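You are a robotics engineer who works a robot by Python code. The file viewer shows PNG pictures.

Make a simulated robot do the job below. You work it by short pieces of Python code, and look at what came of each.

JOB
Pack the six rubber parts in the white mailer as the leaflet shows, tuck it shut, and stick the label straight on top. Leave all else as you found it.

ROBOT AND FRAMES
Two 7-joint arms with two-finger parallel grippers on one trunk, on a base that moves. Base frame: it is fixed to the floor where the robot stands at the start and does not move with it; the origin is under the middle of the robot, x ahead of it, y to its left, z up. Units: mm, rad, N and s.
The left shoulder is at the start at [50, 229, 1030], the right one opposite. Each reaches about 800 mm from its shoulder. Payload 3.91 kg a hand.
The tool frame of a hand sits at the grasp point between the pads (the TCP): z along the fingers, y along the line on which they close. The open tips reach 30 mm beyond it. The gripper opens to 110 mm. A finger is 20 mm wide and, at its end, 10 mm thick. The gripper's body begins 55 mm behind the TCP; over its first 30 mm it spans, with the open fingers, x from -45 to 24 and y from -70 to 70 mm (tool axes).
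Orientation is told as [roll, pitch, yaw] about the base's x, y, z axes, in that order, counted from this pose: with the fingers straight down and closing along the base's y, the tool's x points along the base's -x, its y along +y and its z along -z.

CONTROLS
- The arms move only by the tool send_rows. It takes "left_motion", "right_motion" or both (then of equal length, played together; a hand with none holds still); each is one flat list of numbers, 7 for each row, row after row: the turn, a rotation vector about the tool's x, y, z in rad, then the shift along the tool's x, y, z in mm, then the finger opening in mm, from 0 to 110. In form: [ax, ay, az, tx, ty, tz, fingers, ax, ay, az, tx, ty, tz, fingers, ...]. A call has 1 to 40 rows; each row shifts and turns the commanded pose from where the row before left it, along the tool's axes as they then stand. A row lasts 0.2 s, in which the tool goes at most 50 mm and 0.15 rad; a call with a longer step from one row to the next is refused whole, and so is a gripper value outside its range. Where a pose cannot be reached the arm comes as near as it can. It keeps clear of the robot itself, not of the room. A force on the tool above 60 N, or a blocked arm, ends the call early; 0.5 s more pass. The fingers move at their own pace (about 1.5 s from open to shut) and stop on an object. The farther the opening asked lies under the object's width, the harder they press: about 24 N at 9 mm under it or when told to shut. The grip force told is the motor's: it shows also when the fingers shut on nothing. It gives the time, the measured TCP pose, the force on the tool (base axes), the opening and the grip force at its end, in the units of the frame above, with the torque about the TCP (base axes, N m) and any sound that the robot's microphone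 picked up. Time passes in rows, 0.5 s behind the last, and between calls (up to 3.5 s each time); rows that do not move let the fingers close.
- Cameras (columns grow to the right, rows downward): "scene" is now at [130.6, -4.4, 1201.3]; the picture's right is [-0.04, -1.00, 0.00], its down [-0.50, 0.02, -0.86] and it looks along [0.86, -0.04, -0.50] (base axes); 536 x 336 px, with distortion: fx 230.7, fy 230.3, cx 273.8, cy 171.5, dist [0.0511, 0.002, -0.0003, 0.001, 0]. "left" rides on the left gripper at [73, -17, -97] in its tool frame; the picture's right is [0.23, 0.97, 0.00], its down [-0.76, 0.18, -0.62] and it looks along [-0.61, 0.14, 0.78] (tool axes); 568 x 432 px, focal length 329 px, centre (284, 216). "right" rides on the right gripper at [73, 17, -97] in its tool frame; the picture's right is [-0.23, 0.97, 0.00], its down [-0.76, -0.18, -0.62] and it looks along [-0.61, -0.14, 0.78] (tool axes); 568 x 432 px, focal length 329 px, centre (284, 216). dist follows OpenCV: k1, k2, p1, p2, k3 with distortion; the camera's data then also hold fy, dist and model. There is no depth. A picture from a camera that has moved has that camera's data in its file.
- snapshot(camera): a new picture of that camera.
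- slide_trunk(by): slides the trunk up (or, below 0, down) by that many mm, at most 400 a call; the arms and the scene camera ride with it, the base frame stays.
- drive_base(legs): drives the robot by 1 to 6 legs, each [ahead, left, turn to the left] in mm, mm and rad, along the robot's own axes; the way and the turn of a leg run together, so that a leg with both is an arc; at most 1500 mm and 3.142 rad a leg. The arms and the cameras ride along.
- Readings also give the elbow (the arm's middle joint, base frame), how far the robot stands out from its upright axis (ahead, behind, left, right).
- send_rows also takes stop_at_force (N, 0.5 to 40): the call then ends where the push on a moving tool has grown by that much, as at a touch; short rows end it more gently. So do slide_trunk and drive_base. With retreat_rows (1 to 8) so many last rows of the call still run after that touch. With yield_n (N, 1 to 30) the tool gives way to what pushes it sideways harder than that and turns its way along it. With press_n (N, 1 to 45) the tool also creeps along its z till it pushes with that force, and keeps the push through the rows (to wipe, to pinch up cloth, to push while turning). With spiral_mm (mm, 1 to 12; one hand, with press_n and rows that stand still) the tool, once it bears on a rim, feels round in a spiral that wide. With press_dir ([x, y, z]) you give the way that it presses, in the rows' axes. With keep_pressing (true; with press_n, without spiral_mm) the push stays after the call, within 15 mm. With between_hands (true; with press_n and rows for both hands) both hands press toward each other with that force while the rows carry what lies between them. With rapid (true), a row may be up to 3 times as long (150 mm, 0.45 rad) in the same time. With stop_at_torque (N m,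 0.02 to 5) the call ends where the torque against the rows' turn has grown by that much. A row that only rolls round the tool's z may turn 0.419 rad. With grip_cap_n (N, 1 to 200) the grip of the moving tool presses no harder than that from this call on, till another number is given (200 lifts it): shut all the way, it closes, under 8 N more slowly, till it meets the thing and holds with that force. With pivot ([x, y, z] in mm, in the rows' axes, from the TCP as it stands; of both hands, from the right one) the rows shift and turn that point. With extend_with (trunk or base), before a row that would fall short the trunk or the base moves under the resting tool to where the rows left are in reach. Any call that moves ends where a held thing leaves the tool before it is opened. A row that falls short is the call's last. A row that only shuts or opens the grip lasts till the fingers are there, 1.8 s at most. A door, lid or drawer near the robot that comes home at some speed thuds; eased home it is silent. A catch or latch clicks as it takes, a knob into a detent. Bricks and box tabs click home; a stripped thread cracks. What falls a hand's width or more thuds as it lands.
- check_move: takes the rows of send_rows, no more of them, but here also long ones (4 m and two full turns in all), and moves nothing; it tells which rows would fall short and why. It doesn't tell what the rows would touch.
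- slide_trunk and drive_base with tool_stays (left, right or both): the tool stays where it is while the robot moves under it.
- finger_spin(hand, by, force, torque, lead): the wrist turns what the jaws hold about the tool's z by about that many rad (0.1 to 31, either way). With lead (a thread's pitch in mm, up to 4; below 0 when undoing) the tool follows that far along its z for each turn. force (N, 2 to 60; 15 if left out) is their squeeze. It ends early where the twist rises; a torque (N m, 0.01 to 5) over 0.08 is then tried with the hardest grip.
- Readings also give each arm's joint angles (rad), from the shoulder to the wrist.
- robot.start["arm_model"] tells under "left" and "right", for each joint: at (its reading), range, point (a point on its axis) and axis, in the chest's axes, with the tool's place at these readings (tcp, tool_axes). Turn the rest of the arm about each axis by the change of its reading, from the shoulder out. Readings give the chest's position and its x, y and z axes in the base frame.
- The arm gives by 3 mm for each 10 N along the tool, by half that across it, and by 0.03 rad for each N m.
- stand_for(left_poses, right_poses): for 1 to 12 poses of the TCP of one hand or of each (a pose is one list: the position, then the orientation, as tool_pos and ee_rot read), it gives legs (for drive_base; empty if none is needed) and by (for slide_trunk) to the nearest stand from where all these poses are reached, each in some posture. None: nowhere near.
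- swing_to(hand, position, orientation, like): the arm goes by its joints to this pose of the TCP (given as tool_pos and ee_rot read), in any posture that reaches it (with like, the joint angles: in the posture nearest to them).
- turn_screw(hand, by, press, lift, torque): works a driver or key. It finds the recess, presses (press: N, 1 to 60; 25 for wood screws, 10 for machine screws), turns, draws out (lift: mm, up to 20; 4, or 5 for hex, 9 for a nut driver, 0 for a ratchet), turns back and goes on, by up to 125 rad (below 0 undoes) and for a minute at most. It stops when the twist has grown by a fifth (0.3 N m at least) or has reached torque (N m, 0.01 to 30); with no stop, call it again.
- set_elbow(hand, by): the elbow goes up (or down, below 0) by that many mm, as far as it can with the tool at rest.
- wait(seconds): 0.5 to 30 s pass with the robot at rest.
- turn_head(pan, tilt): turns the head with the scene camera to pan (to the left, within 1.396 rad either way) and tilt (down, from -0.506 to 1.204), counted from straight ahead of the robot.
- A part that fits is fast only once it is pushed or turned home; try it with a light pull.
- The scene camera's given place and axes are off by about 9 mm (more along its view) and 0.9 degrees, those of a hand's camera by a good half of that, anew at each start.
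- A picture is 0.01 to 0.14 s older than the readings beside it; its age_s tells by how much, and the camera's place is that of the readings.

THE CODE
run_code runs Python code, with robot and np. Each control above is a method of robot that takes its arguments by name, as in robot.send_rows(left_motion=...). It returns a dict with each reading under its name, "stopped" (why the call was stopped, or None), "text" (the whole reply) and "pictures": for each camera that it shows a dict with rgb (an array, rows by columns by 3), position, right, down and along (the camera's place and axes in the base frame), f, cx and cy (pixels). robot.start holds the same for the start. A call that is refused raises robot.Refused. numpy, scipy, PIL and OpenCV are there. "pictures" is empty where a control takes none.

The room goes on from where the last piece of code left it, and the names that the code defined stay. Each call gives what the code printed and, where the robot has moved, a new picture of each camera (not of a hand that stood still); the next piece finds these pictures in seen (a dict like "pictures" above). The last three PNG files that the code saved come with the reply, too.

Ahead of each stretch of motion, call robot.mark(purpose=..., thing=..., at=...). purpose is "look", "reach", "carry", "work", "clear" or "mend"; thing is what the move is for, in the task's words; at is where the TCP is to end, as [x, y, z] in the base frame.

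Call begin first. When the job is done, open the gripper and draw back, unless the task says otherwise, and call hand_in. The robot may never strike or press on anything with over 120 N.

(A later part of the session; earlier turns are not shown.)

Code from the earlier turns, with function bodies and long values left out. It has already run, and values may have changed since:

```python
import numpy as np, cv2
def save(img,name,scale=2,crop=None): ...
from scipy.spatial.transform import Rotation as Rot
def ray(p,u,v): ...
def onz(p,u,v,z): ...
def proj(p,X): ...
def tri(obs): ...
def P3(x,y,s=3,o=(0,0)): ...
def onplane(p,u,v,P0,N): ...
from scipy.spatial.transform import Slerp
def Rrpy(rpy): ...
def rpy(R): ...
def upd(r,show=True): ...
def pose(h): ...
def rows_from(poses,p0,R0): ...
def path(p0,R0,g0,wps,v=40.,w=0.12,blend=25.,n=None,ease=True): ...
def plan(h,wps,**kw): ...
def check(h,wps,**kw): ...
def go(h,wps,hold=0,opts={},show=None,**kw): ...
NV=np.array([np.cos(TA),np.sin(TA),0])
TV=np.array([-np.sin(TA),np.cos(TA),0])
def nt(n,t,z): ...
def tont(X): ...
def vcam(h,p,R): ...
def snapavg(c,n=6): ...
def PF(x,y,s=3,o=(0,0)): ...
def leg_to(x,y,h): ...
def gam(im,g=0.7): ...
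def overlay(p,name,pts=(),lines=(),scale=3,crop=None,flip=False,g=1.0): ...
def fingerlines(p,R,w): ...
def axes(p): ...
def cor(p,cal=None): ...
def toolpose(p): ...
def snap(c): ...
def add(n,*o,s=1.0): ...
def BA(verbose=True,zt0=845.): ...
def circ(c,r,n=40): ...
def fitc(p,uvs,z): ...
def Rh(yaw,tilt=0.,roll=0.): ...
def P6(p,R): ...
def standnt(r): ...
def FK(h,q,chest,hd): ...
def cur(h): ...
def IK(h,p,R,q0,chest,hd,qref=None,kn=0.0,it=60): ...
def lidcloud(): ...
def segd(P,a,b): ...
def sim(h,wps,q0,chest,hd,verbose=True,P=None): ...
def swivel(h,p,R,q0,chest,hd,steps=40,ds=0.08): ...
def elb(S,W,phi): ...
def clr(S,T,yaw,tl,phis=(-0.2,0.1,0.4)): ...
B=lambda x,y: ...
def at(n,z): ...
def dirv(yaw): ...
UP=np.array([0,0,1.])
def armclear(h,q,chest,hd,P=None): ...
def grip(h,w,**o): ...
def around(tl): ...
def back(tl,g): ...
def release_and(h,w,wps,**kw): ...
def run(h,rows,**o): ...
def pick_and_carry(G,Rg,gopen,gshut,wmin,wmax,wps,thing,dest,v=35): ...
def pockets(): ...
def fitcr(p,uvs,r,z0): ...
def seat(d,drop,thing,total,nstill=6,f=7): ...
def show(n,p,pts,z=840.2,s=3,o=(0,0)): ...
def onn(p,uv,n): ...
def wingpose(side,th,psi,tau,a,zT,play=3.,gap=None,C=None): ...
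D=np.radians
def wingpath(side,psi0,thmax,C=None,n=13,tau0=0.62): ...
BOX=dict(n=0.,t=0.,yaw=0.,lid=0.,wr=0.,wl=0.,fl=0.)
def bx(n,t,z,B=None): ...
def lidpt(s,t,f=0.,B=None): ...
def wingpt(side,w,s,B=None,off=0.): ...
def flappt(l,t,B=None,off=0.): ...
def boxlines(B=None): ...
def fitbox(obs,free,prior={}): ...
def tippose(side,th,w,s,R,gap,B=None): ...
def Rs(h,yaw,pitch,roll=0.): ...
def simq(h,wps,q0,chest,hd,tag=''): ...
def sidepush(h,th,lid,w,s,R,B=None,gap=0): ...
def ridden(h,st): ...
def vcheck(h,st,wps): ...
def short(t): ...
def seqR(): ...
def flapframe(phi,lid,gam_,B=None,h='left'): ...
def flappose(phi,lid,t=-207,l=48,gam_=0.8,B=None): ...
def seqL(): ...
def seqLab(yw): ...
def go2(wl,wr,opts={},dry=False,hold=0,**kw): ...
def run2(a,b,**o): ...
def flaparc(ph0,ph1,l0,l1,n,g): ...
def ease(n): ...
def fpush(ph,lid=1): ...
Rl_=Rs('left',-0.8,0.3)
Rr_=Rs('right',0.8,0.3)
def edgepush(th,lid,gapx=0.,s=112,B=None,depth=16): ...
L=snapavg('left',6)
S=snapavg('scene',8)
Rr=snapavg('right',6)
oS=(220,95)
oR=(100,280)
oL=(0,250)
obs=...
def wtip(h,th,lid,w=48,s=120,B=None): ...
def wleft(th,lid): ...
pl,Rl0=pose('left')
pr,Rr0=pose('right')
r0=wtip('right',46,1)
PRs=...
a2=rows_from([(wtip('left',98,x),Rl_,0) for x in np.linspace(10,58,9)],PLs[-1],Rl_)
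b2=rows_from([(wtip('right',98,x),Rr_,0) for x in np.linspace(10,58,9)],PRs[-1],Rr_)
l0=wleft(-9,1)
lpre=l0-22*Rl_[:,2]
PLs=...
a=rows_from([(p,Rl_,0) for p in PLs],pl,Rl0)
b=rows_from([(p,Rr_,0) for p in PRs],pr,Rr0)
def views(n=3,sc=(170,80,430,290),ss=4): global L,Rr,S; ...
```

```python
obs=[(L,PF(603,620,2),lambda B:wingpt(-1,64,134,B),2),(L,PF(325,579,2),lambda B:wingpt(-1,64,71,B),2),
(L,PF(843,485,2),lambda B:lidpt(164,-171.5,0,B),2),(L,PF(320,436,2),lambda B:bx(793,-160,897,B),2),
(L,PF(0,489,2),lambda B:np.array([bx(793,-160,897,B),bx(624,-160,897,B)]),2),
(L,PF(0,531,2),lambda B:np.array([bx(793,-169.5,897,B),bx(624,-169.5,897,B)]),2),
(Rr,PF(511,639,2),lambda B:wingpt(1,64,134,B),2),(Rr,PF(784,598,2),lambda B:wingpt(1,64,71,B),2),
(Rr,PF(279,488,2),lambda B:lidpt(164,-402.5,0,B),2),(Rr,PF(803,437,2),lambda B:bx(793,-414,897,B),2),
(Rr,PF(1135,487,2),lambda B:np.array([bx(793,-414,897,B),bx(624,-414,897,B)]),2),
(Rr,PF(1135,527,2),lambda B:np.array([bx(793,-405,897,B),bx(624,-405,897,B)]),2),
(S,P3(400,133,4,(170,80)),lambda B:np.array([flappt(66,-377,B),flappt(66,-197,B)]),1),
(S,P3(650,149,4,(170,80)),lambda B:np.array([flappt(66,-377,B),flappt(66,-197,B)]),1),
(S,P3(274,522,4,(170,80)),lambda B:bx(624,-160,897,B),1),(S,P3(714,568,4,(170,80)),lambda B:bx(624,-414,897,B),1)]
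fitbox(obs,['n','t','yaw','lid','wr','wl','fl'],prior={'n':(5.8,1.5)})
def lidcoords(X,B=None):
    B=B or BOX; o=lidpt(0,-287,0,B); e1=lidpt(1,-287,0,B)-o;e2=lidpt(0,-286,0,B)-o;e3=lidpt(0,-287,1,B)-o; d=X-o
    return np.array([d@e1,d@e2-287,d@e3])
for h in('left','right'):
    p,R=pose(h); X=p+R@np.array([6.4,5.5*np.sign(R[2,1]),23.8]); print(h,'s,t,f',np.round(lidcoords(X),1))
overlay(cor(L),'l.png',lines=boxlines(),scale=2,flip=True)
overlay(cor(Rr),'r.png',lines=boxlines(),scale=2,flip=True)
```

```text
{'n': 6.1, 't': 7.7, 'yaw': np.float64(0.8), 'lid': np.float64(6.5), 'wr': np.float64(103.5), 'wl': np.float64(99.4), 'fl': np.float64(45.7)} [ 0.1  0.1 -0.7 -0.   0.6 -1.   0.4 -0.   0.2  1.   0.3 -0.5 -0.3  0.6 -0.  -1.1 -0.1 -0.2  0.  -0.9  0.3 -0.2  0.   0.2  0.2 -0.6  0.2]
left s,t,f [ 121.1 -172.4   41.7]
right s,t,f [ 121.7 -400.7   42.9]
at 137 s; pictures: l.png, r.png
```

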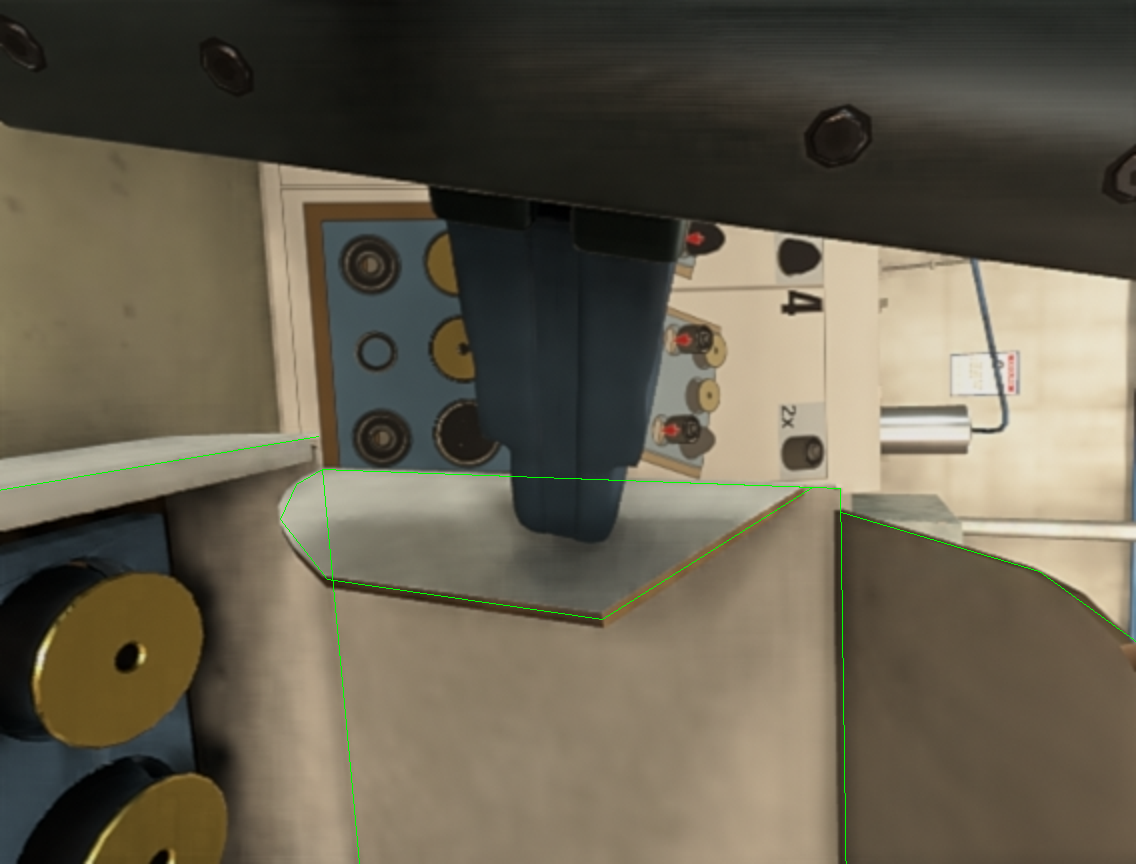

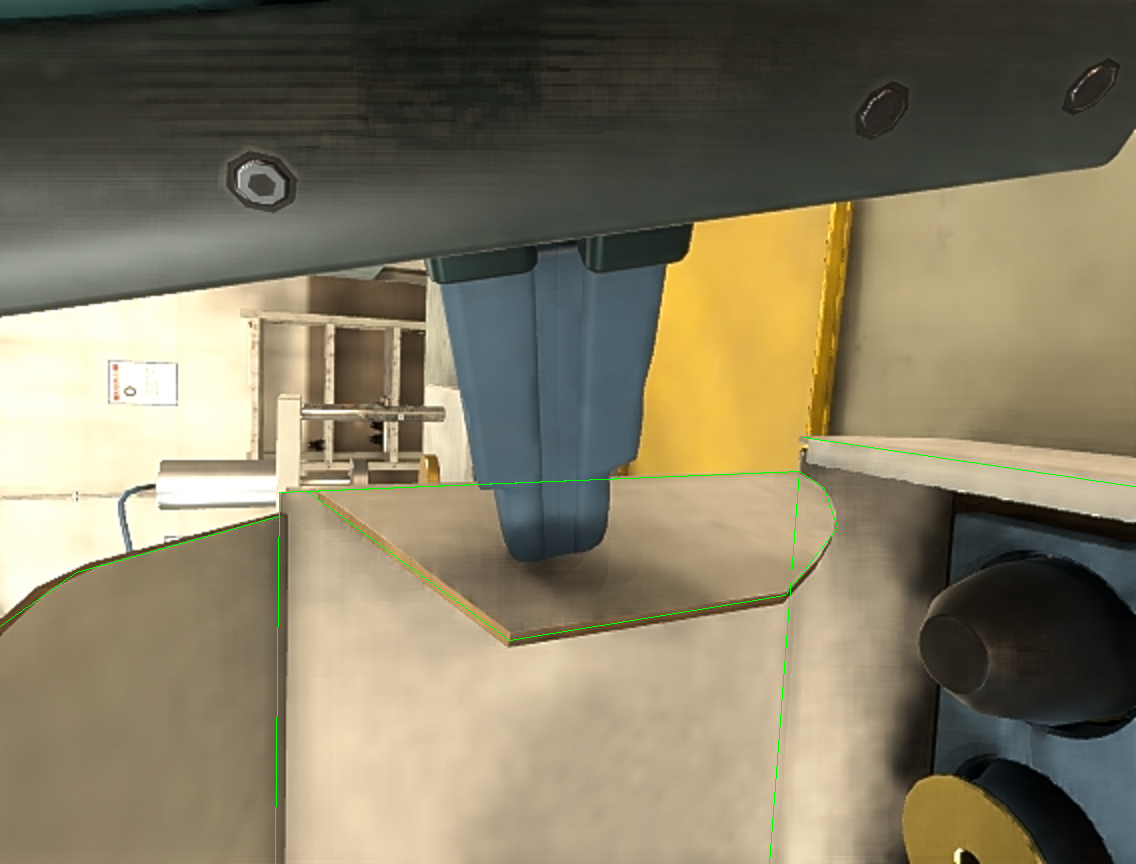

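```python
L0=BOX['lid']
def arcrows(h,L1,n,dt=0.):
    p,R=pose(h); off=R@np.array([6.4,5.5*np.sign(R[2,1]),23.8]); c=lidcoords(p+off)
    ps=[(lidpt(c[0],c[1]+dt*s,c[2],dict(BOX,lid=L0+(L1-L0)*s))-off,R,0) for s in ease(n)]
    return rows_from(ps,p,R),ps
a,psl=arcrows('left',D(60),10);b,psr=arcrows('right',D(60),10,dt=-1.5)
c=robot.check_move(left_motion=a,right_motion=b);print(c['text'],tont(psl[-1][0]),tont(psr[-1][0]))
if 'every row' in c['text']:
    robot.mark(purpose='work',thing='lid of the mailer',at=[float(x) for x in psr[-1][0]])
    r=run2(a,b)
    BOX['lid']=D(60);BOX['wr']=D(101)
    views()
```

```text
every row is in reach [ 657.8 -143.3  925.2] [ 660.1 -417.   924.3]
time_s: 139.8
left_tool_pos: [661.0, 117.6, 924.8]
left_ee_rot: [-1.269, -0.007, 1.157]
left_contact_force: [-0.8, -0.6, 0.3]
left_wrist_torque: [0.01, 0.0, -0.01]
left_gripper_width: 0.3
left_gripper_force: 16.8
left_joint angles: [0.935, 1.012, -1.3, 1.89, -2.279, 0.15, -1.257]
right_tool_pos: [768.4, -134.9, 925.2]
right_ee_rot: [1.274, 0.002, -0.375]
right_contact_force: [0.4, -0.4, 0.4]
right_wrist_torque: [-0.01, 0.02, -0.02]
right_gripper_width: 0.2
right_gripper_force: 18.3
right_joint angles: [0.85, 0.997, -1.199, 1.902, -2.349, 0.195, -1.21]
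left joints allow a turn about the tool's z of: [2.269, -5.411]
right joints allow a turn about the tool's z of: [5.411, -2.269]
robot x, y, heading: [229.0, -216.6, 0.405]
chest position: [228.8, -216.0, 1138.4]
L [ 656.1 -142.5  924.8] R [ 659.4 -416.9  925.2]
at 140 s; pictures: scene, right, left, l.png, s.png, r.png
```

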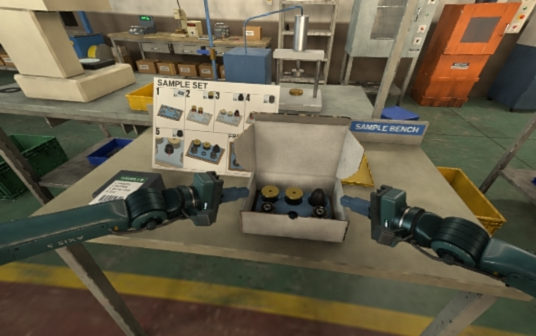

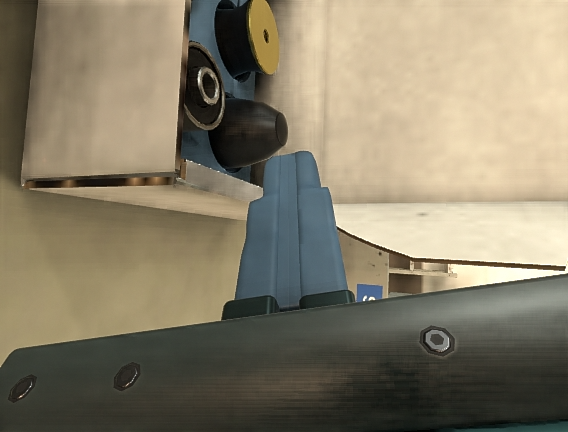

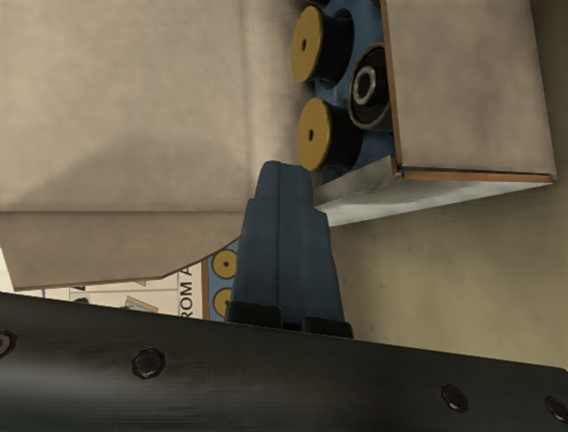

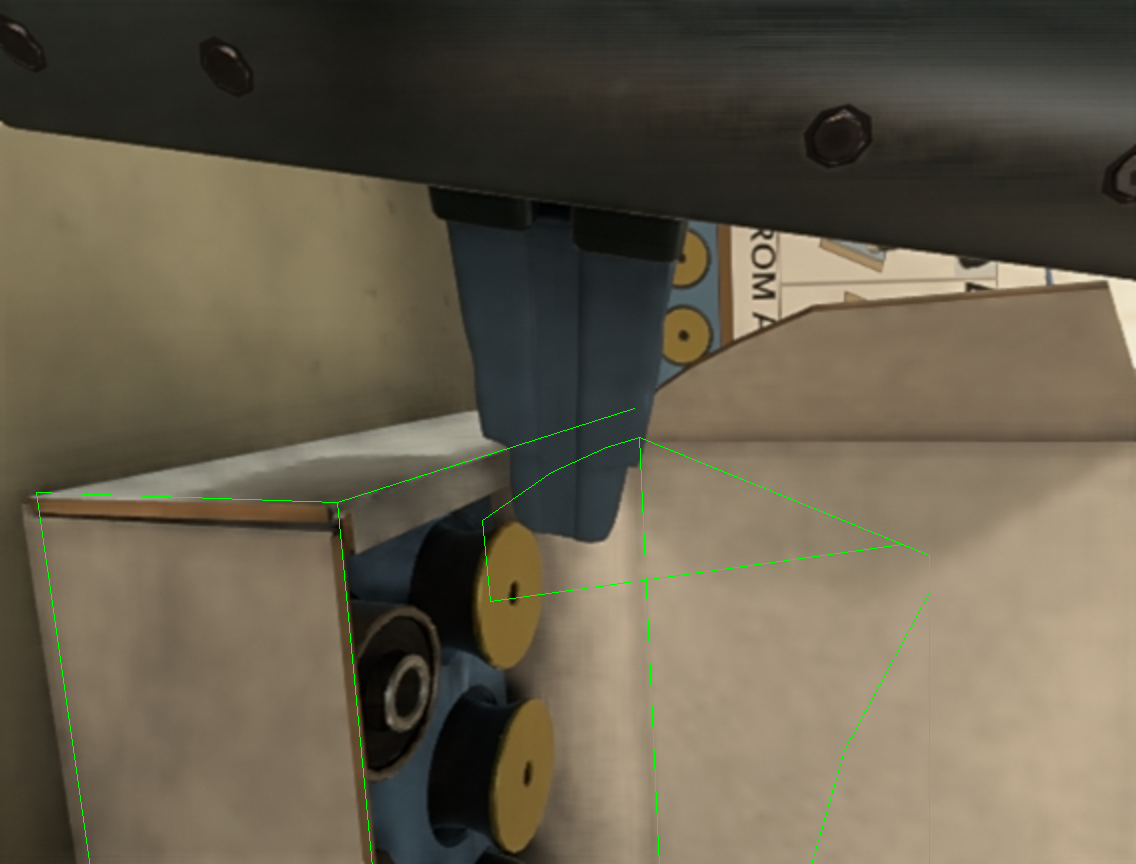

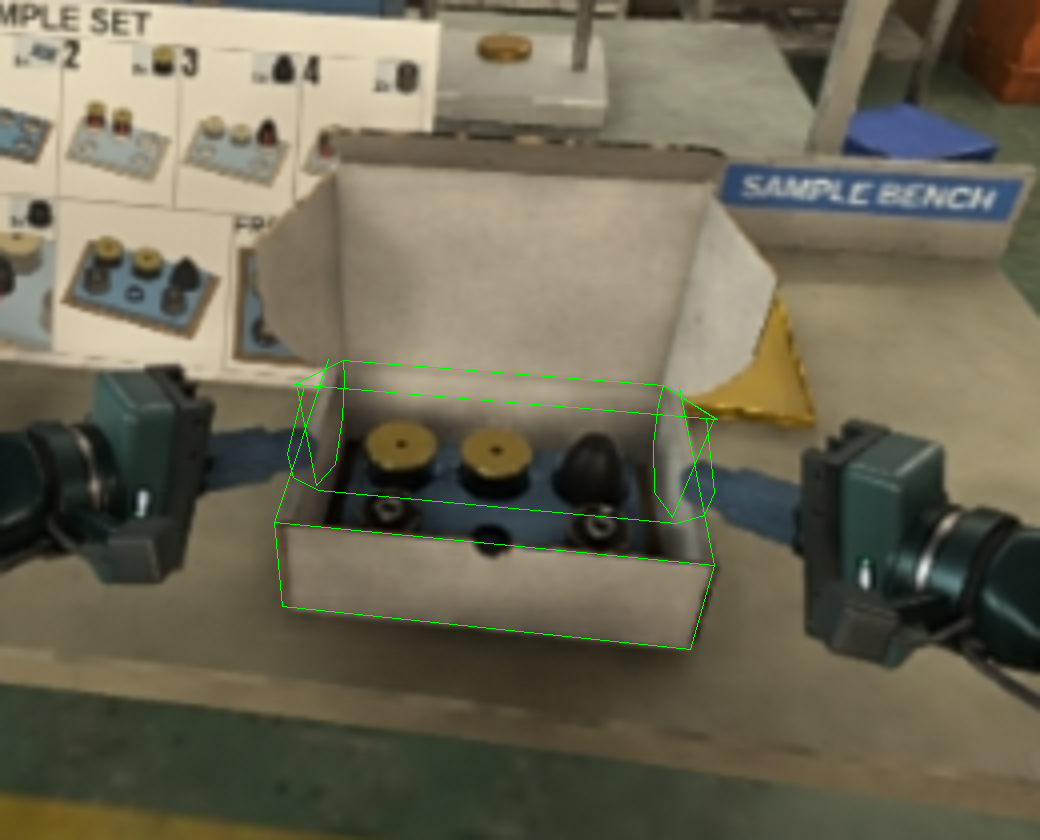

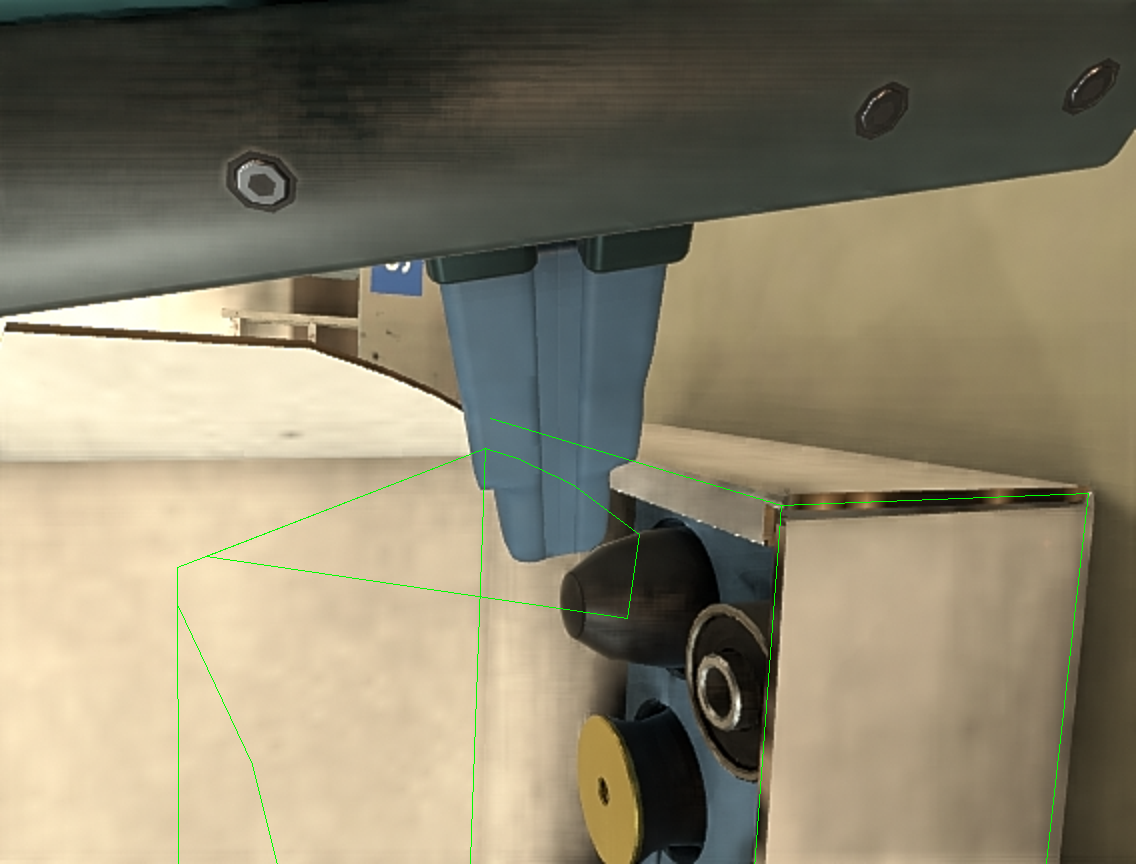

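```python
oS=(170,80)
obs=[(L,PF(1108,283,2),lambda B:wingpt(-1,64,134,B),2),(L,PF(812,306,2),lambda B:wingpt(-1,64,71,B),2),
(L,PF(1100,440,2),lambda B:np.array([lidpt(0,-171.5,1.5,B),lidpt(164,-171.5,1.5,B)]),2),
(L,PF(335,505,2),lambda B:bx(624,-160,897,B),2),(L,PF(24,500,2),lambda B:bx(624,-160,823,B),3),
(Rr,PF(6,326,2),lambda B:wingpt(1,64,134,B),2),(Rr,PF(312,345,2),lambda B:wingpt(1,64,71,B),2),
(Rr,PF(30,460,2),lambda B:np.array([lidpt(0,-402.5,1.5,B),lidpt(164,-402.5,1.5,B)]),2),
(Rr,PF(782,503,2),lambda B:bx(624,-414,897,B),2),(Rr,PF(1093,490,2),lambda B:bx(624,-414,823,B),3),
(S,P3(400,132,4,oS),lambda B:np.array([flappt(66,-377,B),flappt(66,-197,B)]),1),
(S,P3(650,147,4,oS),lambda B:np.array([flappt(66,-377,B),flappt(66,-197,B)]),1),
(S,P3(400,165,4,oS),lambda B:np.array([lidpt(164,-377,0,B),lidpt(164,-197,0,B)]),1),
(S,P3(777,278,4,oS),lambda B:wingpt(1,64,134,B),1),(S,P3(256,236,4,oS),lambda B:wingpt(-1,64,134,B),1),
(S,P3(274,522,4,oS),lambda B:bx(624,-160,897,B),1),(S,P3(714,568,4,oS),lambda B:bx(624,-414,897,B),1)]
BOX.update(lid=D(6),wl=D(40),wr=D(56))
fitbox(obs,['n','t','yaw','lid','wr','wl','fl'],prior={'n':(6,1.5)})
overlay(cor(L),'l.png',lines=boxlines(),scale=2,flip=True)
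overlay(cor(S),'s.png',lines=boxlines(),scale=4,crop=(170,80,430,290))
overlay(cor(Rr),'r.png',lines=boxlines(),scale=2,flip=True)
```

```text
{'n': 5.7, 't': 7.8, 'yaw': np.float64(1.1), 'lid': np.float64(6.5), 'wr': np.float64(57.0), 'wl': np.float64(49.6), 'fl': np.float64(44.9)} [-1.2  0.4  0.1 -0.3  0.3  0.2 -0.1 -1.2  0.8  2.   0.2  0.7  0.2 -1.   0.4  0.1  0.9 -0.3  0.2 -0.2  0.2  0.2  1.1 -1.5  1.6  0.1  0.5  0.4 -0.7 -0.2]
at 140 s; pictures: l.png, s.png, r.png
```

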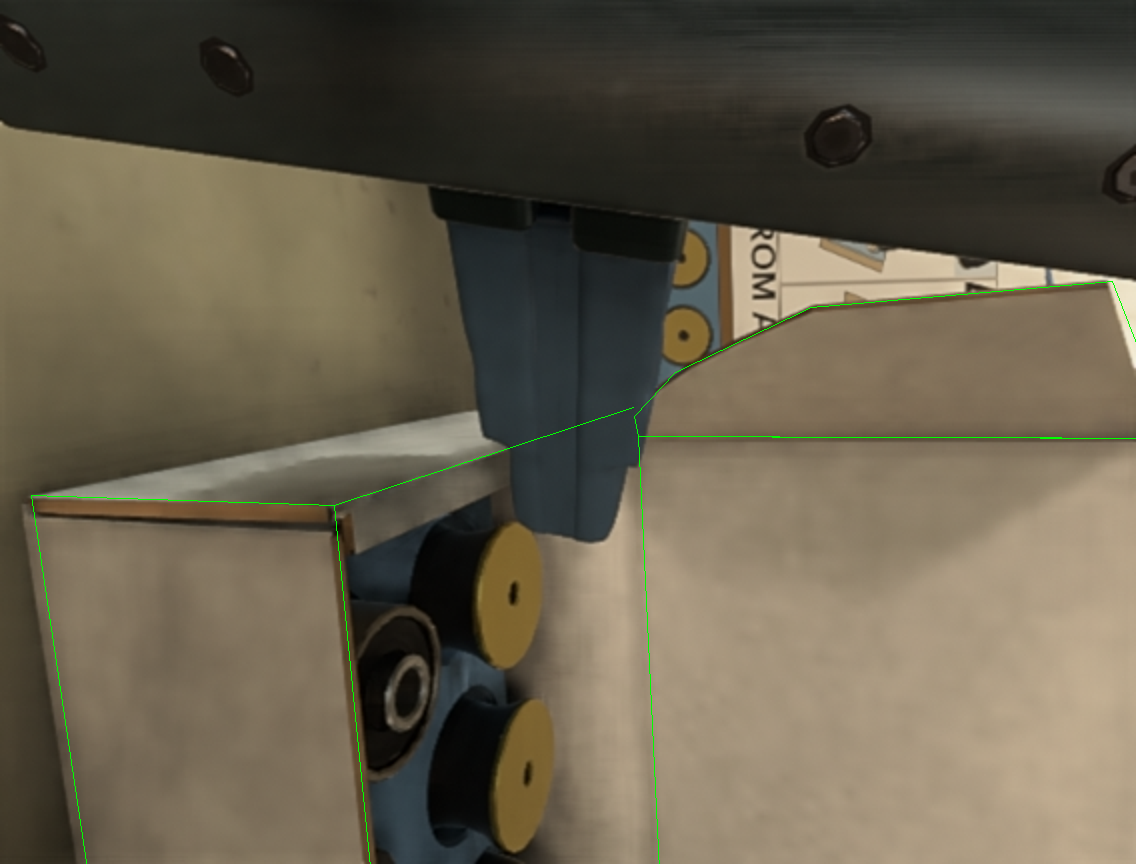

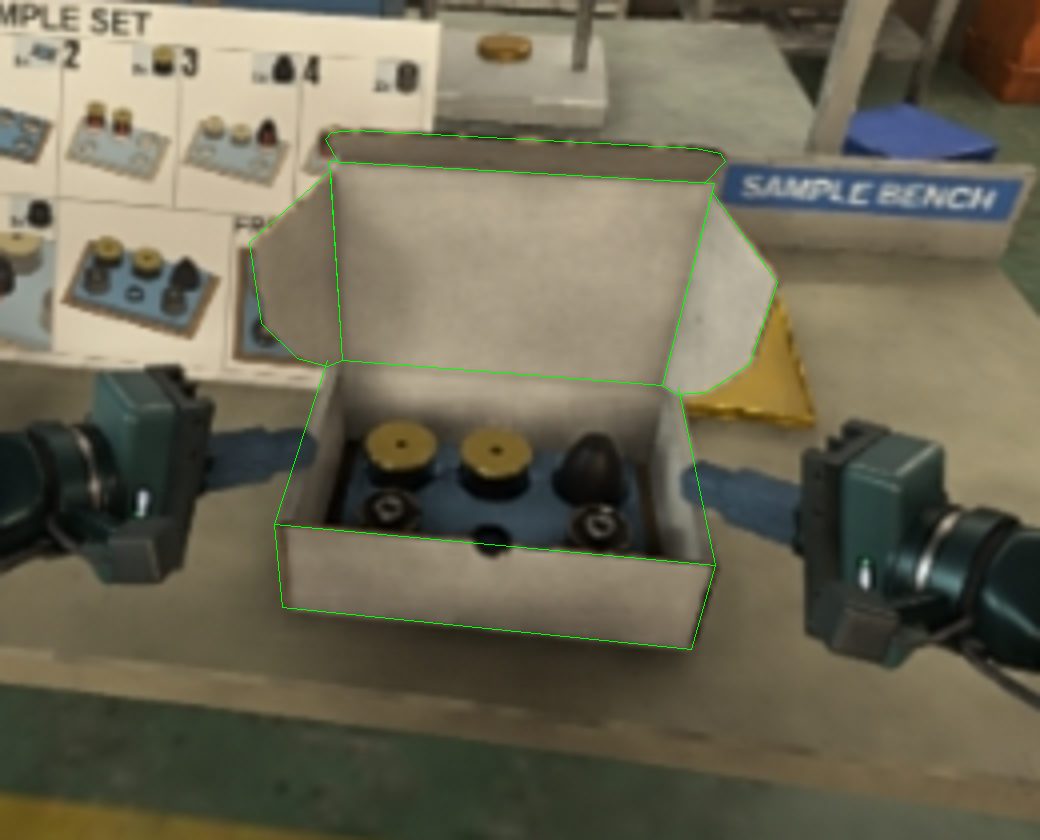

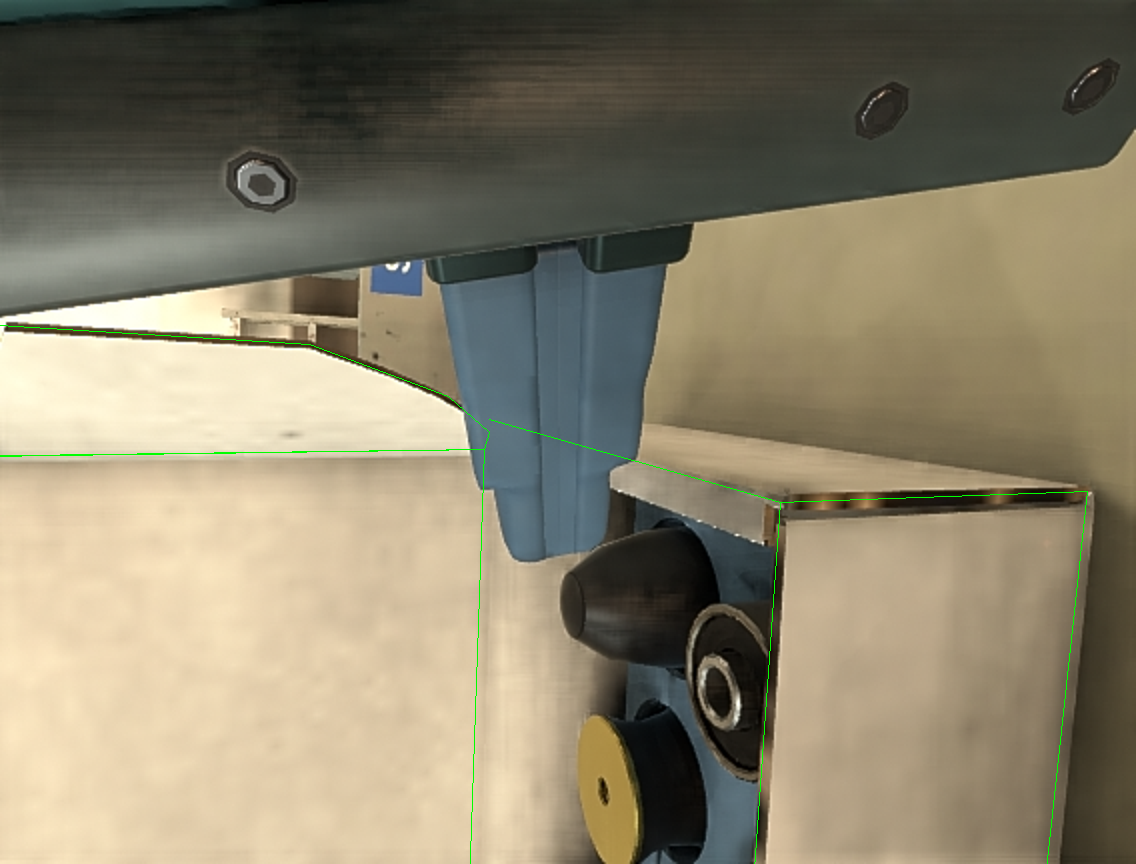

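```python
BOX.update(yaw=D(0.9))
GH=80.
def hookR(h,Ld,k=0.7):
    sg=-1 if h=='left' else 1     # inward along t
    z=0.455*NV+sg*0.573*TV-0.68*UP; z/=np.linalg.norm(z)
    yu=0.475*NV+sg*0.49*TV+0.731*UP; yu-=z*(yu@z); yu/=np.linalg.norm(yu)
    y=yu*sg; R=np.c_[np.cross(y,z),y,z]
    return Rot.from_rotvec(-TV*D(k*(Ld-12))).as_matrix()@R
def hookpose(h,Ld,th=97,g=GH,info=False):
    sg=-1 if h=='left' else 1; R=hookR(h,Ld); B=dict(BOX,lid=D(Ld))
    H=R@np.array([9.4,sg*g/2,14.8]); Wc=R@np.array([9.4,-sg*g/2,26.8])
    tc=-171.5 if h=='left' else -402.5
    p=lidpt(165,tc,-1.5,B)-H; c=lidcoords(p+Wc,B)
    dt=tc+sg*(c[2]*np.tan(D(th-90))-1.5)-c[1]
    p=p+dt*dirv(BOX['yaw']+np.pi/2)
    if info: print(h,Ld,'tcp',tont(p),'wing contact s,t,f',np.round(lidcoords(p+Wc,B),1),'z %.0f'%(p+Wc)[2],'hook',np.round(lidcoords(p+H,B),1))
    return p,R,g
for Ld in(5,20,35,50,58): hookpose('left',Ld,info=True)
hookpose('right',58,info=True)
def sweep(h,th,Ld=5):
    side=1 if h=='right' else -1; key='wr' if side>0 else 'wl'
    W=lambda a:wingpt(side,40,108,dict(BOX,**{key:D(a)}))
    p,R,g=hookpose(h,Ld); return p+W(th)-W(97),R,g
def handpts(p,R,g,h,body=True):
    P=[]
    for sy_ in(-1,1):
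        for z in np.arange(26.8,-56,-4):
            th=10 if z>0 else 15
            for x in(-9.4,0,9.4):
                for y in(g/2,g/2+th): P.append((x,sy_*y,z))
    nf=len(P)
    if body:
        for x in np.linspace(-45,24,8):
            for y in np.linspace(-70,70,15):
                for z in(-55,-70,-85): P.append((x,y,z))
        c=np.array([73,-17 if h=='left' else 17,-97])
        for d in np.ndindex(3,3,3): P.append(c+(np.array(d)-1)*22)
    return p+np.array(P,float)@R.T,nf
from matplotlib.path import Path as MP
```

```text
left 5 tcp [ 762.8 -164.9 1045.5] wing contact s,t,f [ 104.9 -175.1   41.5] z 1000 hook [ 165.  -208.    -1.5]
left 20 tcp [ 724.3 -165.9 1033.2] wing contact s,t,f [ 108.4 -175.7   46.1] z 985 hook [ 165.  -208.4   -1.5]
left 35 tcp [ 690.1 -166.8 1011. ] wing contact s,t,f [ 112.2 -176.2   50.5] z 962 hook [ 165.  -208.7   -1.5]
left 50 tcp [ 662.7 -167.6  980.3] wing contact s,t,f [ 116.4 -176.7   54.5] z 932 hook [ 165.  -209.    -1.5]
left 58 tcp [ 651.5 -168.   961.2] wing contact s,t,f [ 118.7 -176.9   56.5] z 914 hook [ 165.  -209.1   -1.5]
right 58 tcp [ 654.  -391.9  961.2] wing contact s,t,f [ 119.6 -397.    57.1] z 914 hook [ 165.  -364.5   -1.5]
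Traceback (most recent call last):
  File "code86", line 40, in <module>
    from matplotlib.path import Path as MP
ModuleNotFoundError: No module named 'matplotlib'
at 140 s; pictures: none, as the robot has not moved
```

```python
import cv2
GH=74.
def hookR(h,Ld,k=0.78):
    sg=-1 if h=='left' else 1
    z=0.455*NV+sg*0.573*TV-0.68*UP; z/=np.linalg.norm(z)
    yu=0.475*NV+sg*0.49*TV+0.731*UP; yu-=z*(yu@z); yu/=np.linalg.norm(yu)
    y=yu*sg; R=np.c_[np.cross(y,z),y,z]
    return Rot.from_rotvec(-TV*D(k*(Ld-12))).as_matrix()@R
hookpose.__defaults__=(97,GH,False)
for Ld in(5,20,35,50,58): hookpose('left',Ld,info=True)
hookpose('right',58,info=True)
def sweep(h,th,Ld=5):
    side=1 if h=='right' else -1; key='wr' if side>0 else 'wl'
    W=lambda a:wingpt(side,39,109,dict(BOX,**{key:D(a)}))
    p,R,g=hookpose(h,Ld); return p+W(th)-W(97),R,g
def panels(B=None):
    Lb=boxlines(B); out={'wr':Lb[0][:-1],'wl':Lb[1][:-1],'lid':Lb[2][:-1],'flap':Lb[3]}
    for nm,t in(('wallL',-161.5),('wallLi',-168),('wallR',-412.5),('wallRi',-406.5)): out[nm]=[bx(624,t,823,B),bx(793,t,823,B),bx(793,t,897,B),bx(624,t,897,B)]
    out['front']=[bx(626,-160,823,B),bx(626,-414,823,B),bx(626,-414,897,B),bx(626,-160,897,B)]
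    return out
def pdist(P,poly):
    poly=np.array(poly); o=poly.mean(0); u,s_,vt=np.linalg.svd(poly-o); q=((poly-o)@vt[:2].T).astype(np.float32); Q=(P-o)@vt.T
    d2=np.array([max(0,-cv2.pointPolygonTest(q.reshape(-1,1,2),(float(a),float(b)),True)) for a,b in Q[:,:2]])
    return np.hypot(d2,Q[:,2])-1.5
def clear(h,pose_,B=None,lim=25):
    P,nf=handpts(*pose_,h); o={}
    for nm,poly in panels(B).items():
        d=pdist(P,poly)
        for tag,dd in(('f-',d[:nf//2]),('f+',d[nf//2:nf]),('body',d[nf:])):
            if dd.min()<lim: o[nm+':'+tag]=round(float(dd.min()),1)
    return o
for h in('left','right'):
    for Ld in(7,30,58): print(h,Ld,clear(h,hookpose(h,Ld),dict(BOX,lid=D(Ld),wl=D(97),wr=D(97))))
    s0=sweep(h,38 if h=='left' else 45)
    for back in(0,20,40): print(h,'back',back,tont(s0[0]-back*s0[1][:,2]),clear(h,(s0[0]-back*s0[1][:,2],s0[1],GH)))
```

```text
left 5 tcp [ 764.2 -163.  1047.8] wing contact s,t,f [ 109.1 -174.7   38.5] z 1004 hook [ 165.  -204.7   -1.5]
left 20 tcp [ 725.7 -163.8 1035.4] wing contact s,t,f [ 111.4 -175.1   41.7] z 989 hook [ 165.  -204.9   -1.5]
left 35 tcp [ 691.5 -164.6 1013.1] wing contact s,t,f [ 113.9 -175.5   44.8] z 967 hook [ 165.  -205.    -1.5]
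left 50 tcp [ 664.1 -165.2  982.5] wing contact s,t,f [ 116.6 -175.9   47.7] z 937 hook [ 165.  -205.2   -1.5]
left 58 tcp [ 653.  -165.5  963.5] wing contact s,t,f [ 118.1 -176.    49.2] z 920 hook [ 165.  -205.2   -1.5]
right 58 tcp [ 655.6 -394.2  963.5] wing contact s,t,f [ 118.9 -397.9   49.7] z 920 hook [ 165.  -368.3   -1.5]
left 7 {'wl:f-': 20.6, 'wl:f+': -0.0, 'lid:f-': 0.3, 'flap:f-': 0.3, 'flap:body': 15.7}
left 30 {'wl:f-': 20.4, 'wl:f+': -0.0, 'lid:f-': 0.3, 'flap:f-': 0.3, 'flap:body': 17.2}
left 58 {'wl:f-': 20.1, 'wl:f+': -0.0, 'lid:f-': 0.3, 'flap:f-': 0.3, 'flap:body': 20.3, 'wallL:f+': 15.5, 'wallLi:f+': 13.0}
left back 0 [ 778.2 -127.3 1049.5] {'wl:f-': 20.3, 'wl:f+': 9.3, 'lid:f-': 18.8, 'flap:f-': 20.5}
left back 20 [ 770.5 -115.8 1063.9] {'wl:f-': 21.9, 'wl:f+': 14.3, 'lid:f-': 19.2, 'flap:f-': 21.6}
left back 40 [ 762.7 -104.3 1078.3] {'wl:f+': 19.8}
right 7 {'wr:f-': -0.0, 'wr:f+': 19.6, 'lid:f+': 0.3, 'flap:f+': 0.3, 'flap:body': 15.2}
right 30 {'wr:f-': -0.0, 'wr:f+': 20.0, 'lid:f+': 0.3, 'flap:f+': 0.3, 'flap:body': 16.2}
right 58 {'wr:f-': -0.0, 'wr:f+': 20.5, 'lid:f+': 0.3, 'flap:f+': 0.3, 'flap:body': 19.0, 'wallR:f-': 15.5, 'wallRi:f-': 13.1, 'front:f-': 23.8}
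right back 0 [ 778.4 -426.4 1049.1] {'wr:f-': 8.9, 'wr:f+': 16.9, 'lid:f+': 14.9, 'flap:f+': 16.5}
right back 20 [ 770.6 -437.8 1063.5] {'wr:f-': 15.0, 'wr:f+': 18.5, 'lid:f+': 15.3, 'flap:f+': 17.6}
right back 40 [ 762.8 -449.3 1077.9] {'wr:f-': 21.7}
at 140 s; pictures: none, as the robot has not moved
```

```python
def approach(h,n=None):
    p0,R0=pose(h); s0=sweep(h,38 if h=='left' else 45); R=s0[1]; sg=-1 if h=='left' else 1
    via1=p0+nt(12,-sg*30,55); via2=s0[0]+nt(-62,-sg*42,8)
    Rm=Slerp([0,1],Rot.from_matrix([R0,R]))(0.45).as_matrix()
    return path(p0,R0,0,[(via1,Rm,GH),(via2,R,GH),(s0[0]+nt(-14,-sg*16,8),R,GH),(s0[0],R,GH)],v=30,blend=12,n=n)
AL=approach('left',10);AR=approach('right',10)
AL=[(p,R,GH) for p,R,g in AL];AR=[(p,R,GH) for p,R,g in AR]
for i,(x,y) in enumerate(zip(AL,AR)):
    g=min(GH,18*(i+1)); print(i,tont(x[0]),clear('left',(x[0],x[1],g),lim=18),tont(y[0]),clear('right',(y[0],y[1],g),lim=18))
SL=[sweep('left',a) for a in(42,48,57,68,79,89,95,97)];SR=[sweep('right',a) for a in(52,63,76,87,93,96,97,97)]
pl,Rl0=pose('left');pr,Rr0=pose('right')
ARCL=[hookpose('left',5+53*s) for s in ease(11)];ARCR=[hookpose('right',5+53*s) for s in ease(11)]
print(robot.check_move(left_motion=rows_from(AL+SL+ARCL,pl,Rl0),right_motion=rows_from(AR+SR+ARCR,pr,Rr0))['text'])
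for h,seq in(('left',AL[2::3]+SL[-1:]+ARCL[2::4]),('right',AR[2::3]+SR[-1:]+ARCR[2::4])): simq(h,seq,*cur(h),tag=h)
```

```text
0 [ 658.4 -136.7  935.5] {'wallL:f+': 10.3, 'wallLi:f+': 10.7} [ 661.7 -422.6  935.7] {'wallR:f-': 10.8, 'wallRi:f-': 10.8}
1 [ 662.8 -125.7  955.6] {} [ 666.  -433.4  955.5] {}
2 [ 669.  -113.4  979.2] {} [ 671.9 -445.6  978.8] {}
3 [ 681.7 -104.8 1001.7] {'wl:f-': 12.9} [ 683.9 -452.9 1001.6] {'wr:f+': 7.1}
4 [ 695.6  -97.  1024.1] {'wl:f-': 4.9} [ 697.2 -459.2 1024.3] {'wr:f+': 7.6}
5 [ 709.5  -89.1 1046.5] {} [ 710.5 -465.6 1047. ] {}
6 [ 728.6  -92.  1057.5] {} [ 729.6 -461.2 1057.1] {}
7 [ 752.8 -105.1 1057.5] {'wl:f-': 16.8, 'wl:f+': 12.4, 'lid:f-': 15.3} [ 753.4 -448.3 1057.1] {'wr:f-': 14.6, 'wr:f+': 14.4, 'lid:f+': 12.1, 'flap:f+': 16.1}
8 [ 770.6 -118.6 1053.8] {'wl:f-': 16.4, 'wl:f+': 11.5, 'lid:f-': 15.7} [ 770.8 -434.9 1053.3] {'wr:f-': 12.1, 'wr:f+': 12.5, 'lid:f+': 11.5, 'flap:f+': 14.1}
9 [ 778.2 -127.3 1049.5] {'wl:f+': 9.3} [ 778.4 -426.4 1049.1] {'wr:f-': 8.9, 'wr:f+': 16.9, 'lid:f+': 14.9, 'flap:f+': 16.5}
every row is in reach
left [ 669.  -113.4  979.2] err 0 [1.57, 1.06, -1.78, 1.86, -1.45, 0.34, -1.72] elbow [ 341.   206.2 1134.4] wrist [ 561.7   10.9 1074.8]
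left [ 709.5  -89.1 1046.5] err 0 [1.73, 0.92, -1.68, 1.55, -1.15, 0.85, -1.87] elbow [ 374.5  180.  1169.5] wrist [ 630.4   22.5 1178.4]
left [ 770.6 -118.6 1053.8] err 0 [1.72, 0.67, -1.65, 1.2, -1.08, 0.94, -1.97] elbow [ 427.2  122.5 1174. ] wrist [ 696.7   -9.6 1190.7]
left [ 764.2 -163.  1047.8] err 0 [1.73, 0.61, -1.69, 1.26, -1.13, 0.87, -1.85] elbow [ 436.8  107.4 1177.7] wrist [ 690.4  -54.  1184.8]
left [ 731.3 -163.7 1037.9] err 0 [1.76, 0.75, -1.78, 1.57, -1.35, 0.63, -1.68] elbow [ 409.8  143.4 1179.8] wrist [ 635.   -54.7 1160.2]
left [ 681.9 -164.8 1004.2] err 0 [1.66, 0.91, -1.83, 1.93, -2.3, 0.4, -1.02] elbow [ 376.6  180.  1151. ] wrist [ 553.7  -55.8 1092.4]
left [ 653.  -165.5  963.5] err 1 [0.93, 0.96, -1.22, 2.04, -2.86, 0.46, -1.05] elbow [ 332.2  187.8 1027.7] wrist [ 507.1  -56.5 1017.6]
right [ 671.9 -445.6  978.8] err 0 [1.43, 1.08, -1.61, 1.88, -1.61, 0.39, -1.59] elbow [ 349.2 -776.3 1114.8] wrist [ 564.6 -570.6 1073.4]
right [ 710.5 -465.6 1047. ] err 0 [1.64, 0.93, -1.54, 1.59, -1.27, 0.89, -1.77] elbow [ 386.6 -749.1 1152.7] wrist [ 631.8 -577.1 1179.2]
right [ 770.8 -434.9 1053.3] err 0 [1.65, 0.69, -1.53, 1.25, -1.22, 0.97, -1.87] elbow [ 437.3 -692.2 1158.2] wrist [ 697.  -543.9 1190.3]
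right [ 766.8 -394.2 1047.8] err 0 [1.65, 0.62, -1.56, 1.29, -1.27, 0.92, -1.77] elbow [ 447.9 -675.7 1160.2] wrist [ 693.  -503.2 1184.8]
right [ 733.9 -394.3 1037.9] err 0 [1.66, 0.77, -1.63, 1.59, -1.5, 0.7, -1.6] elbow [ 421.8 -712.7 1158. ] wrist [ 637.6 -503.3 1160.2]
right [ 684.5 -394.3 1004.2] err 0 [1.53, 0.93, -1.68, 1.95, -2.31, 0.48, -1.07] elbow [ 386.9 -749.1 1128.8] wrist [ 556.3 -503.3 1092.4]
right [ 655.6 -394.2  963.5] err 2 [0.86, 0.94, -1.15, 2.06, -2.86, 0.51, -1.08] elbow [ 341.6 -752.5 1016.3] wrist [ 509.7 -503.2 1017.5]
at 140 s; pictures: scene
```

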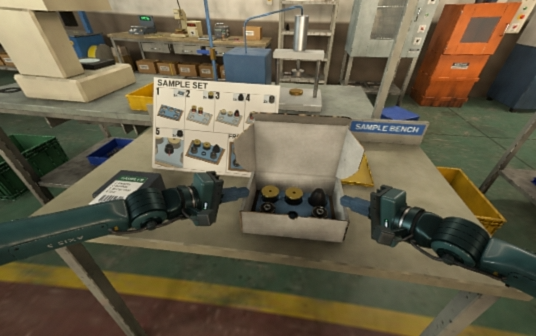

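```python
def hookR(h,Ld,k=0.76):
    sg=-1 if h=='left' else 1; zt=0.72; sl=D(63); c=np.sqrt(1-zt*zt)
    z=c*np.cos(sl)*NV+sg*zt*TV-c*np.sin(sl)*UP
    y0=np.sin(D(33))*NV+np.cos(D(33))*UP; yu=y0-sg*TV*(y0@z)/zt; yu/=np.linalg.norm(yu)
    y=yu*sg; R=np.c_[np.cross(y,z),y,z]
    return Rot.from_rotvec(-TV*D(k*(Ld-12))).as_matrix()@R
for Ld in(5,35,58): hookpose('left',Ld,info=True)
for h in('left','right'):
    for Ld in(7,58): print(h,Ld,clear(h,hookpose(h,Ld),dict(BOX,lid=D(Ld),wl=D(97),wr=D(97)),lim=20))
def approach(h,n=None):
    p0,R0=pose(h); s0=sweep(h,38 if h=='left' else 45); R=s0[1]; sg=-1 if h=='left' else 1
    via1=p0+nt(14,-sg*42,45); via2=s0[0]+nt(-42,-sg*52,-8)
    Rm=Slerp([0,1],Rot.from_matrix([R0,R]))(0.4).as_matrix()
    return path(p0,R0,0,[(via1,Rm,GH),(via2,R,GH),(s0[0]+nt(-8,-sg*22,6),R,GH),(s0[0],R,GH)],v=30,blend=12,n=n)
AL=[(p,R,GH) for p,R,g in approach('left',10)];AR=[(p,R,GH) for p,R,g in approach('right',10)]
for i,(x,y) in enumerate(zip(AL,AR)):
    g=min(GH,18*(i+1)); print(i,tont(x[0]),clear('left',(x[0],x[1],g),lim=16),tont(y[0]),clear('right',(y[0],y[1],g),lim=16))
SL=[sweep('left',a) for a in(42,48,57,68,79,89,95,97)];SR=[sweep('right',a) for a in(52,63,76,87,93,96,97,97)]
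ARCL=[hookpose('left',5+53*s) for s in ease(11)];ARCR=[hookpose('right',5+53*s) for s in ease(11)]
print(robot.check_move(left_motion=rows_from(AL+SL+ARCL,pl,Rl0),right_motion=rows_from(AR+SR+ARCR,pr,Rr0))['text'])
for h,seq in(('left',AL[2::3]+SL[-1:]+ARCL[2::4]),('right',AR[2::3]+SR[-1:]+ARCR[2::4])): simq(h,seq,*cur(h),tag=h)
```

```text
left 5 tcp [ 765.9 -158.5 1044.2] wing contact s,t,f [ 108.5 -175.1   41.5] z 1003 hook [ 165.  -199.2   -1.5]
left 35 tcp [ 694.2 -160.2 1010.6] wing contact s,t,f [ 114.2 -175.9   48.3] z 965 hook [ 165.  -199.6   -1.5]
left 58 tcp [ 656.2 -161.1  961.9] wing contact s,t,f [ 119.1 -176.5   53. ] z 917 hook [ 165.  -199.8   -1.5]
left 7 {'wl:f-': 16.5, 'wl:f+': -0.0, 'lid:f-': 0.3, 'flap:f-': 0.3}
left 58 {'wl:f-': 15.5, 'wl:f+': -0.0, 'lid:f-': 0.2, 'flap:f-': 0.3, 'wallL:f+': 13.1, 'wallLi:f+': 10.4}
right 7 {'wr:f-': -0.0, 'wr:f+': 15.6, 'lid:f+': 0.3, 'flap:f+': 0.3}
right 58 {'wr:f-': -0.0, 'wr:f+': 15.6, 'lid:f+': 0.2, 'flap:f+': 0.3, 'wallR:f-': 13.2, 'wallRi:f-': 10.6}
0 [ 658.8 -134.3  933.6] {'wallL:f+': 8.4, 'wallLi:f+': 10.1} [ 662.1 -425.   933.8] {'wallR:f-': 8.9, 'wallRi:f-': 9.8}
1 [ 664.  -118.9  950.2] {} [ 667.2 -440.2  950.1] {}
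2 [ 671.5 -101.9  969.5] {} [ 674.4 -456.9  969.2] {}
3 [688.4 -92.5 988.2] {'wl:f-': 3.8} [ 690.6 -465.3  988. ] {'wr:f+': 6.1}
4 [ 706.9  -84.4 1006.7] {'wl:f-': 2.0} [ 708.7 -472.  1006.8] {'wr:f+': 2.4}
5 [ 725.3  -76.3 1025.2] {'wl:f-': 14.6} [ 726.7 -478.7 1025.5] {}
6 [ 744.2  -76.6 1040.2] {} [ 745.3 -476.6 1040.2] {}
7 [ 763.7  -93.6 1048.4] {} [ 764.5 -459.8 1048.2] {}
8 [ 775.9 -111.6 1048.9] {'wl:f+': 12.9} [ 776.2 -442.  1048.4] {'wr:f-': 14.3}
9 [ 779.9 -122.8 1045.8] {'wl:f+': 6.6} [ 780.2 -431.  1045.4] {'wr:f-': 7.2}
every row is in reach
left [ 671.5 -101.9  969.5] err 6 [2.09, 0.84, -2.57, 1.78, -2.37, -0.28, -0.54] elbow [ 367.2  170.1 1230.3] wrist [ 572.7   32.6 1059.2]
left [ 725.3  -76.3 1025.2] err 58 [2.16, 0.62, -2.57, 1.34, -2.86, -0.78, 0.3] elbow [ 397.7  116.7 1269.7] wrist [ 668.8   44.8 1161.4]
left [ 775.9 -111.6 1048.9] err 43 [2.04, 0.4, -2.57, 0.97, -2.86, -0.98, 0.45] elbow [ 439.9   58.5 1255. ] wrist [ 727.7   17.1 1178.7]
left [ 765.9 -158.5 1044.2] err 26 [2.07, 0.36, -2.57, 1.09, -2.86, -0.86, 0.47] elbow [ 440.8   44.5 1265.4] wrist [ 717.2  -27.3 1171.3]
left [ 733.5 -159.2 1034.7] err 11 [2.15, 0.49, -2.56, 1.41, -2.86, -0.56, 0.26] elbow [ 415.6   83.1 1278. ] wrist [ 665.   -22.4 1147.4]
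left [ 684.8 -160.4 1001.9] err 0 [2.02, 0.78, -2.35, 1.78, -2.86, -0.13, -0.2] elbow [ 386.3  153.9 1226.9] wrist [ 586.6  -23.6 1089.9]
left [ 656.2 -161.1  961.9] err 0 [1.47, 1.0, -1.83, 1.92, -2.86, 0.08, -0.74] elbow [ 355.9  195.3 1115.3] wrist [ 539.8  -24.3 1023.9]
right [ 674.4 -456.9  969.2] err 0 [1.4, 1.09, -1.62, 1.81, -1.16, 0.35, -2.04] elbow [ 344.2 -779.  1110.4] wrist [ 574.5 -593.6 1055.4]
right [ 726.7 -478.7 1025.5] err 0 [1.55, 0.9, -1.52, 1.38, -0.93, 0.93, -2.13] elbow [ 395.2 -741.8 1134.8] wrist [ 668.3 -616.3 1142.8]
right [ 776.2 -442.  1048.4] err 0 [1.6, 0.64, -1.52, 1.04, -0.9, 1.08, -2.15] elbow [ 445.5 -680.7 1147.9] wrist [ 727.5 -578.8 1170.9]
right [ 768.7 -398.8 1044.2] err 0 [1.61, 0.6, -1.54, 1.12, -0.94, 0.99, -2.05] elbow [ 451.7 -670.4 1149. ] wrist [ 720.  -535.7 1166.7]
right [ 736.3 -398.9 1034.7] err 0 [1.59, 0.76, -1.58, 1.44, -1.06, 0.75, -2.01] elbow [ 423.6 -711.3 1143.5] wrist [ 667.7 -535.7 1147.3]
right [ 687.5 -398.9 1001.9] err 0 [1.56, 0.94, -1.72, 1.8, -1.42, 0.34, -1.88] elbow [ 384.5 -751.3 1134.2] wrist [ 589.4 -535.7 1089.9]
right [ 659.  -398.7  961.9] err 0 [1.23, 1.02, -1.53, 1.94, -2.31, 0.19, -1.38] elbow [ 356.9 -765.5 1079.2] wrist [ 542.6 -535.5 1023.9]
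at 140 s; pictures: scene
```

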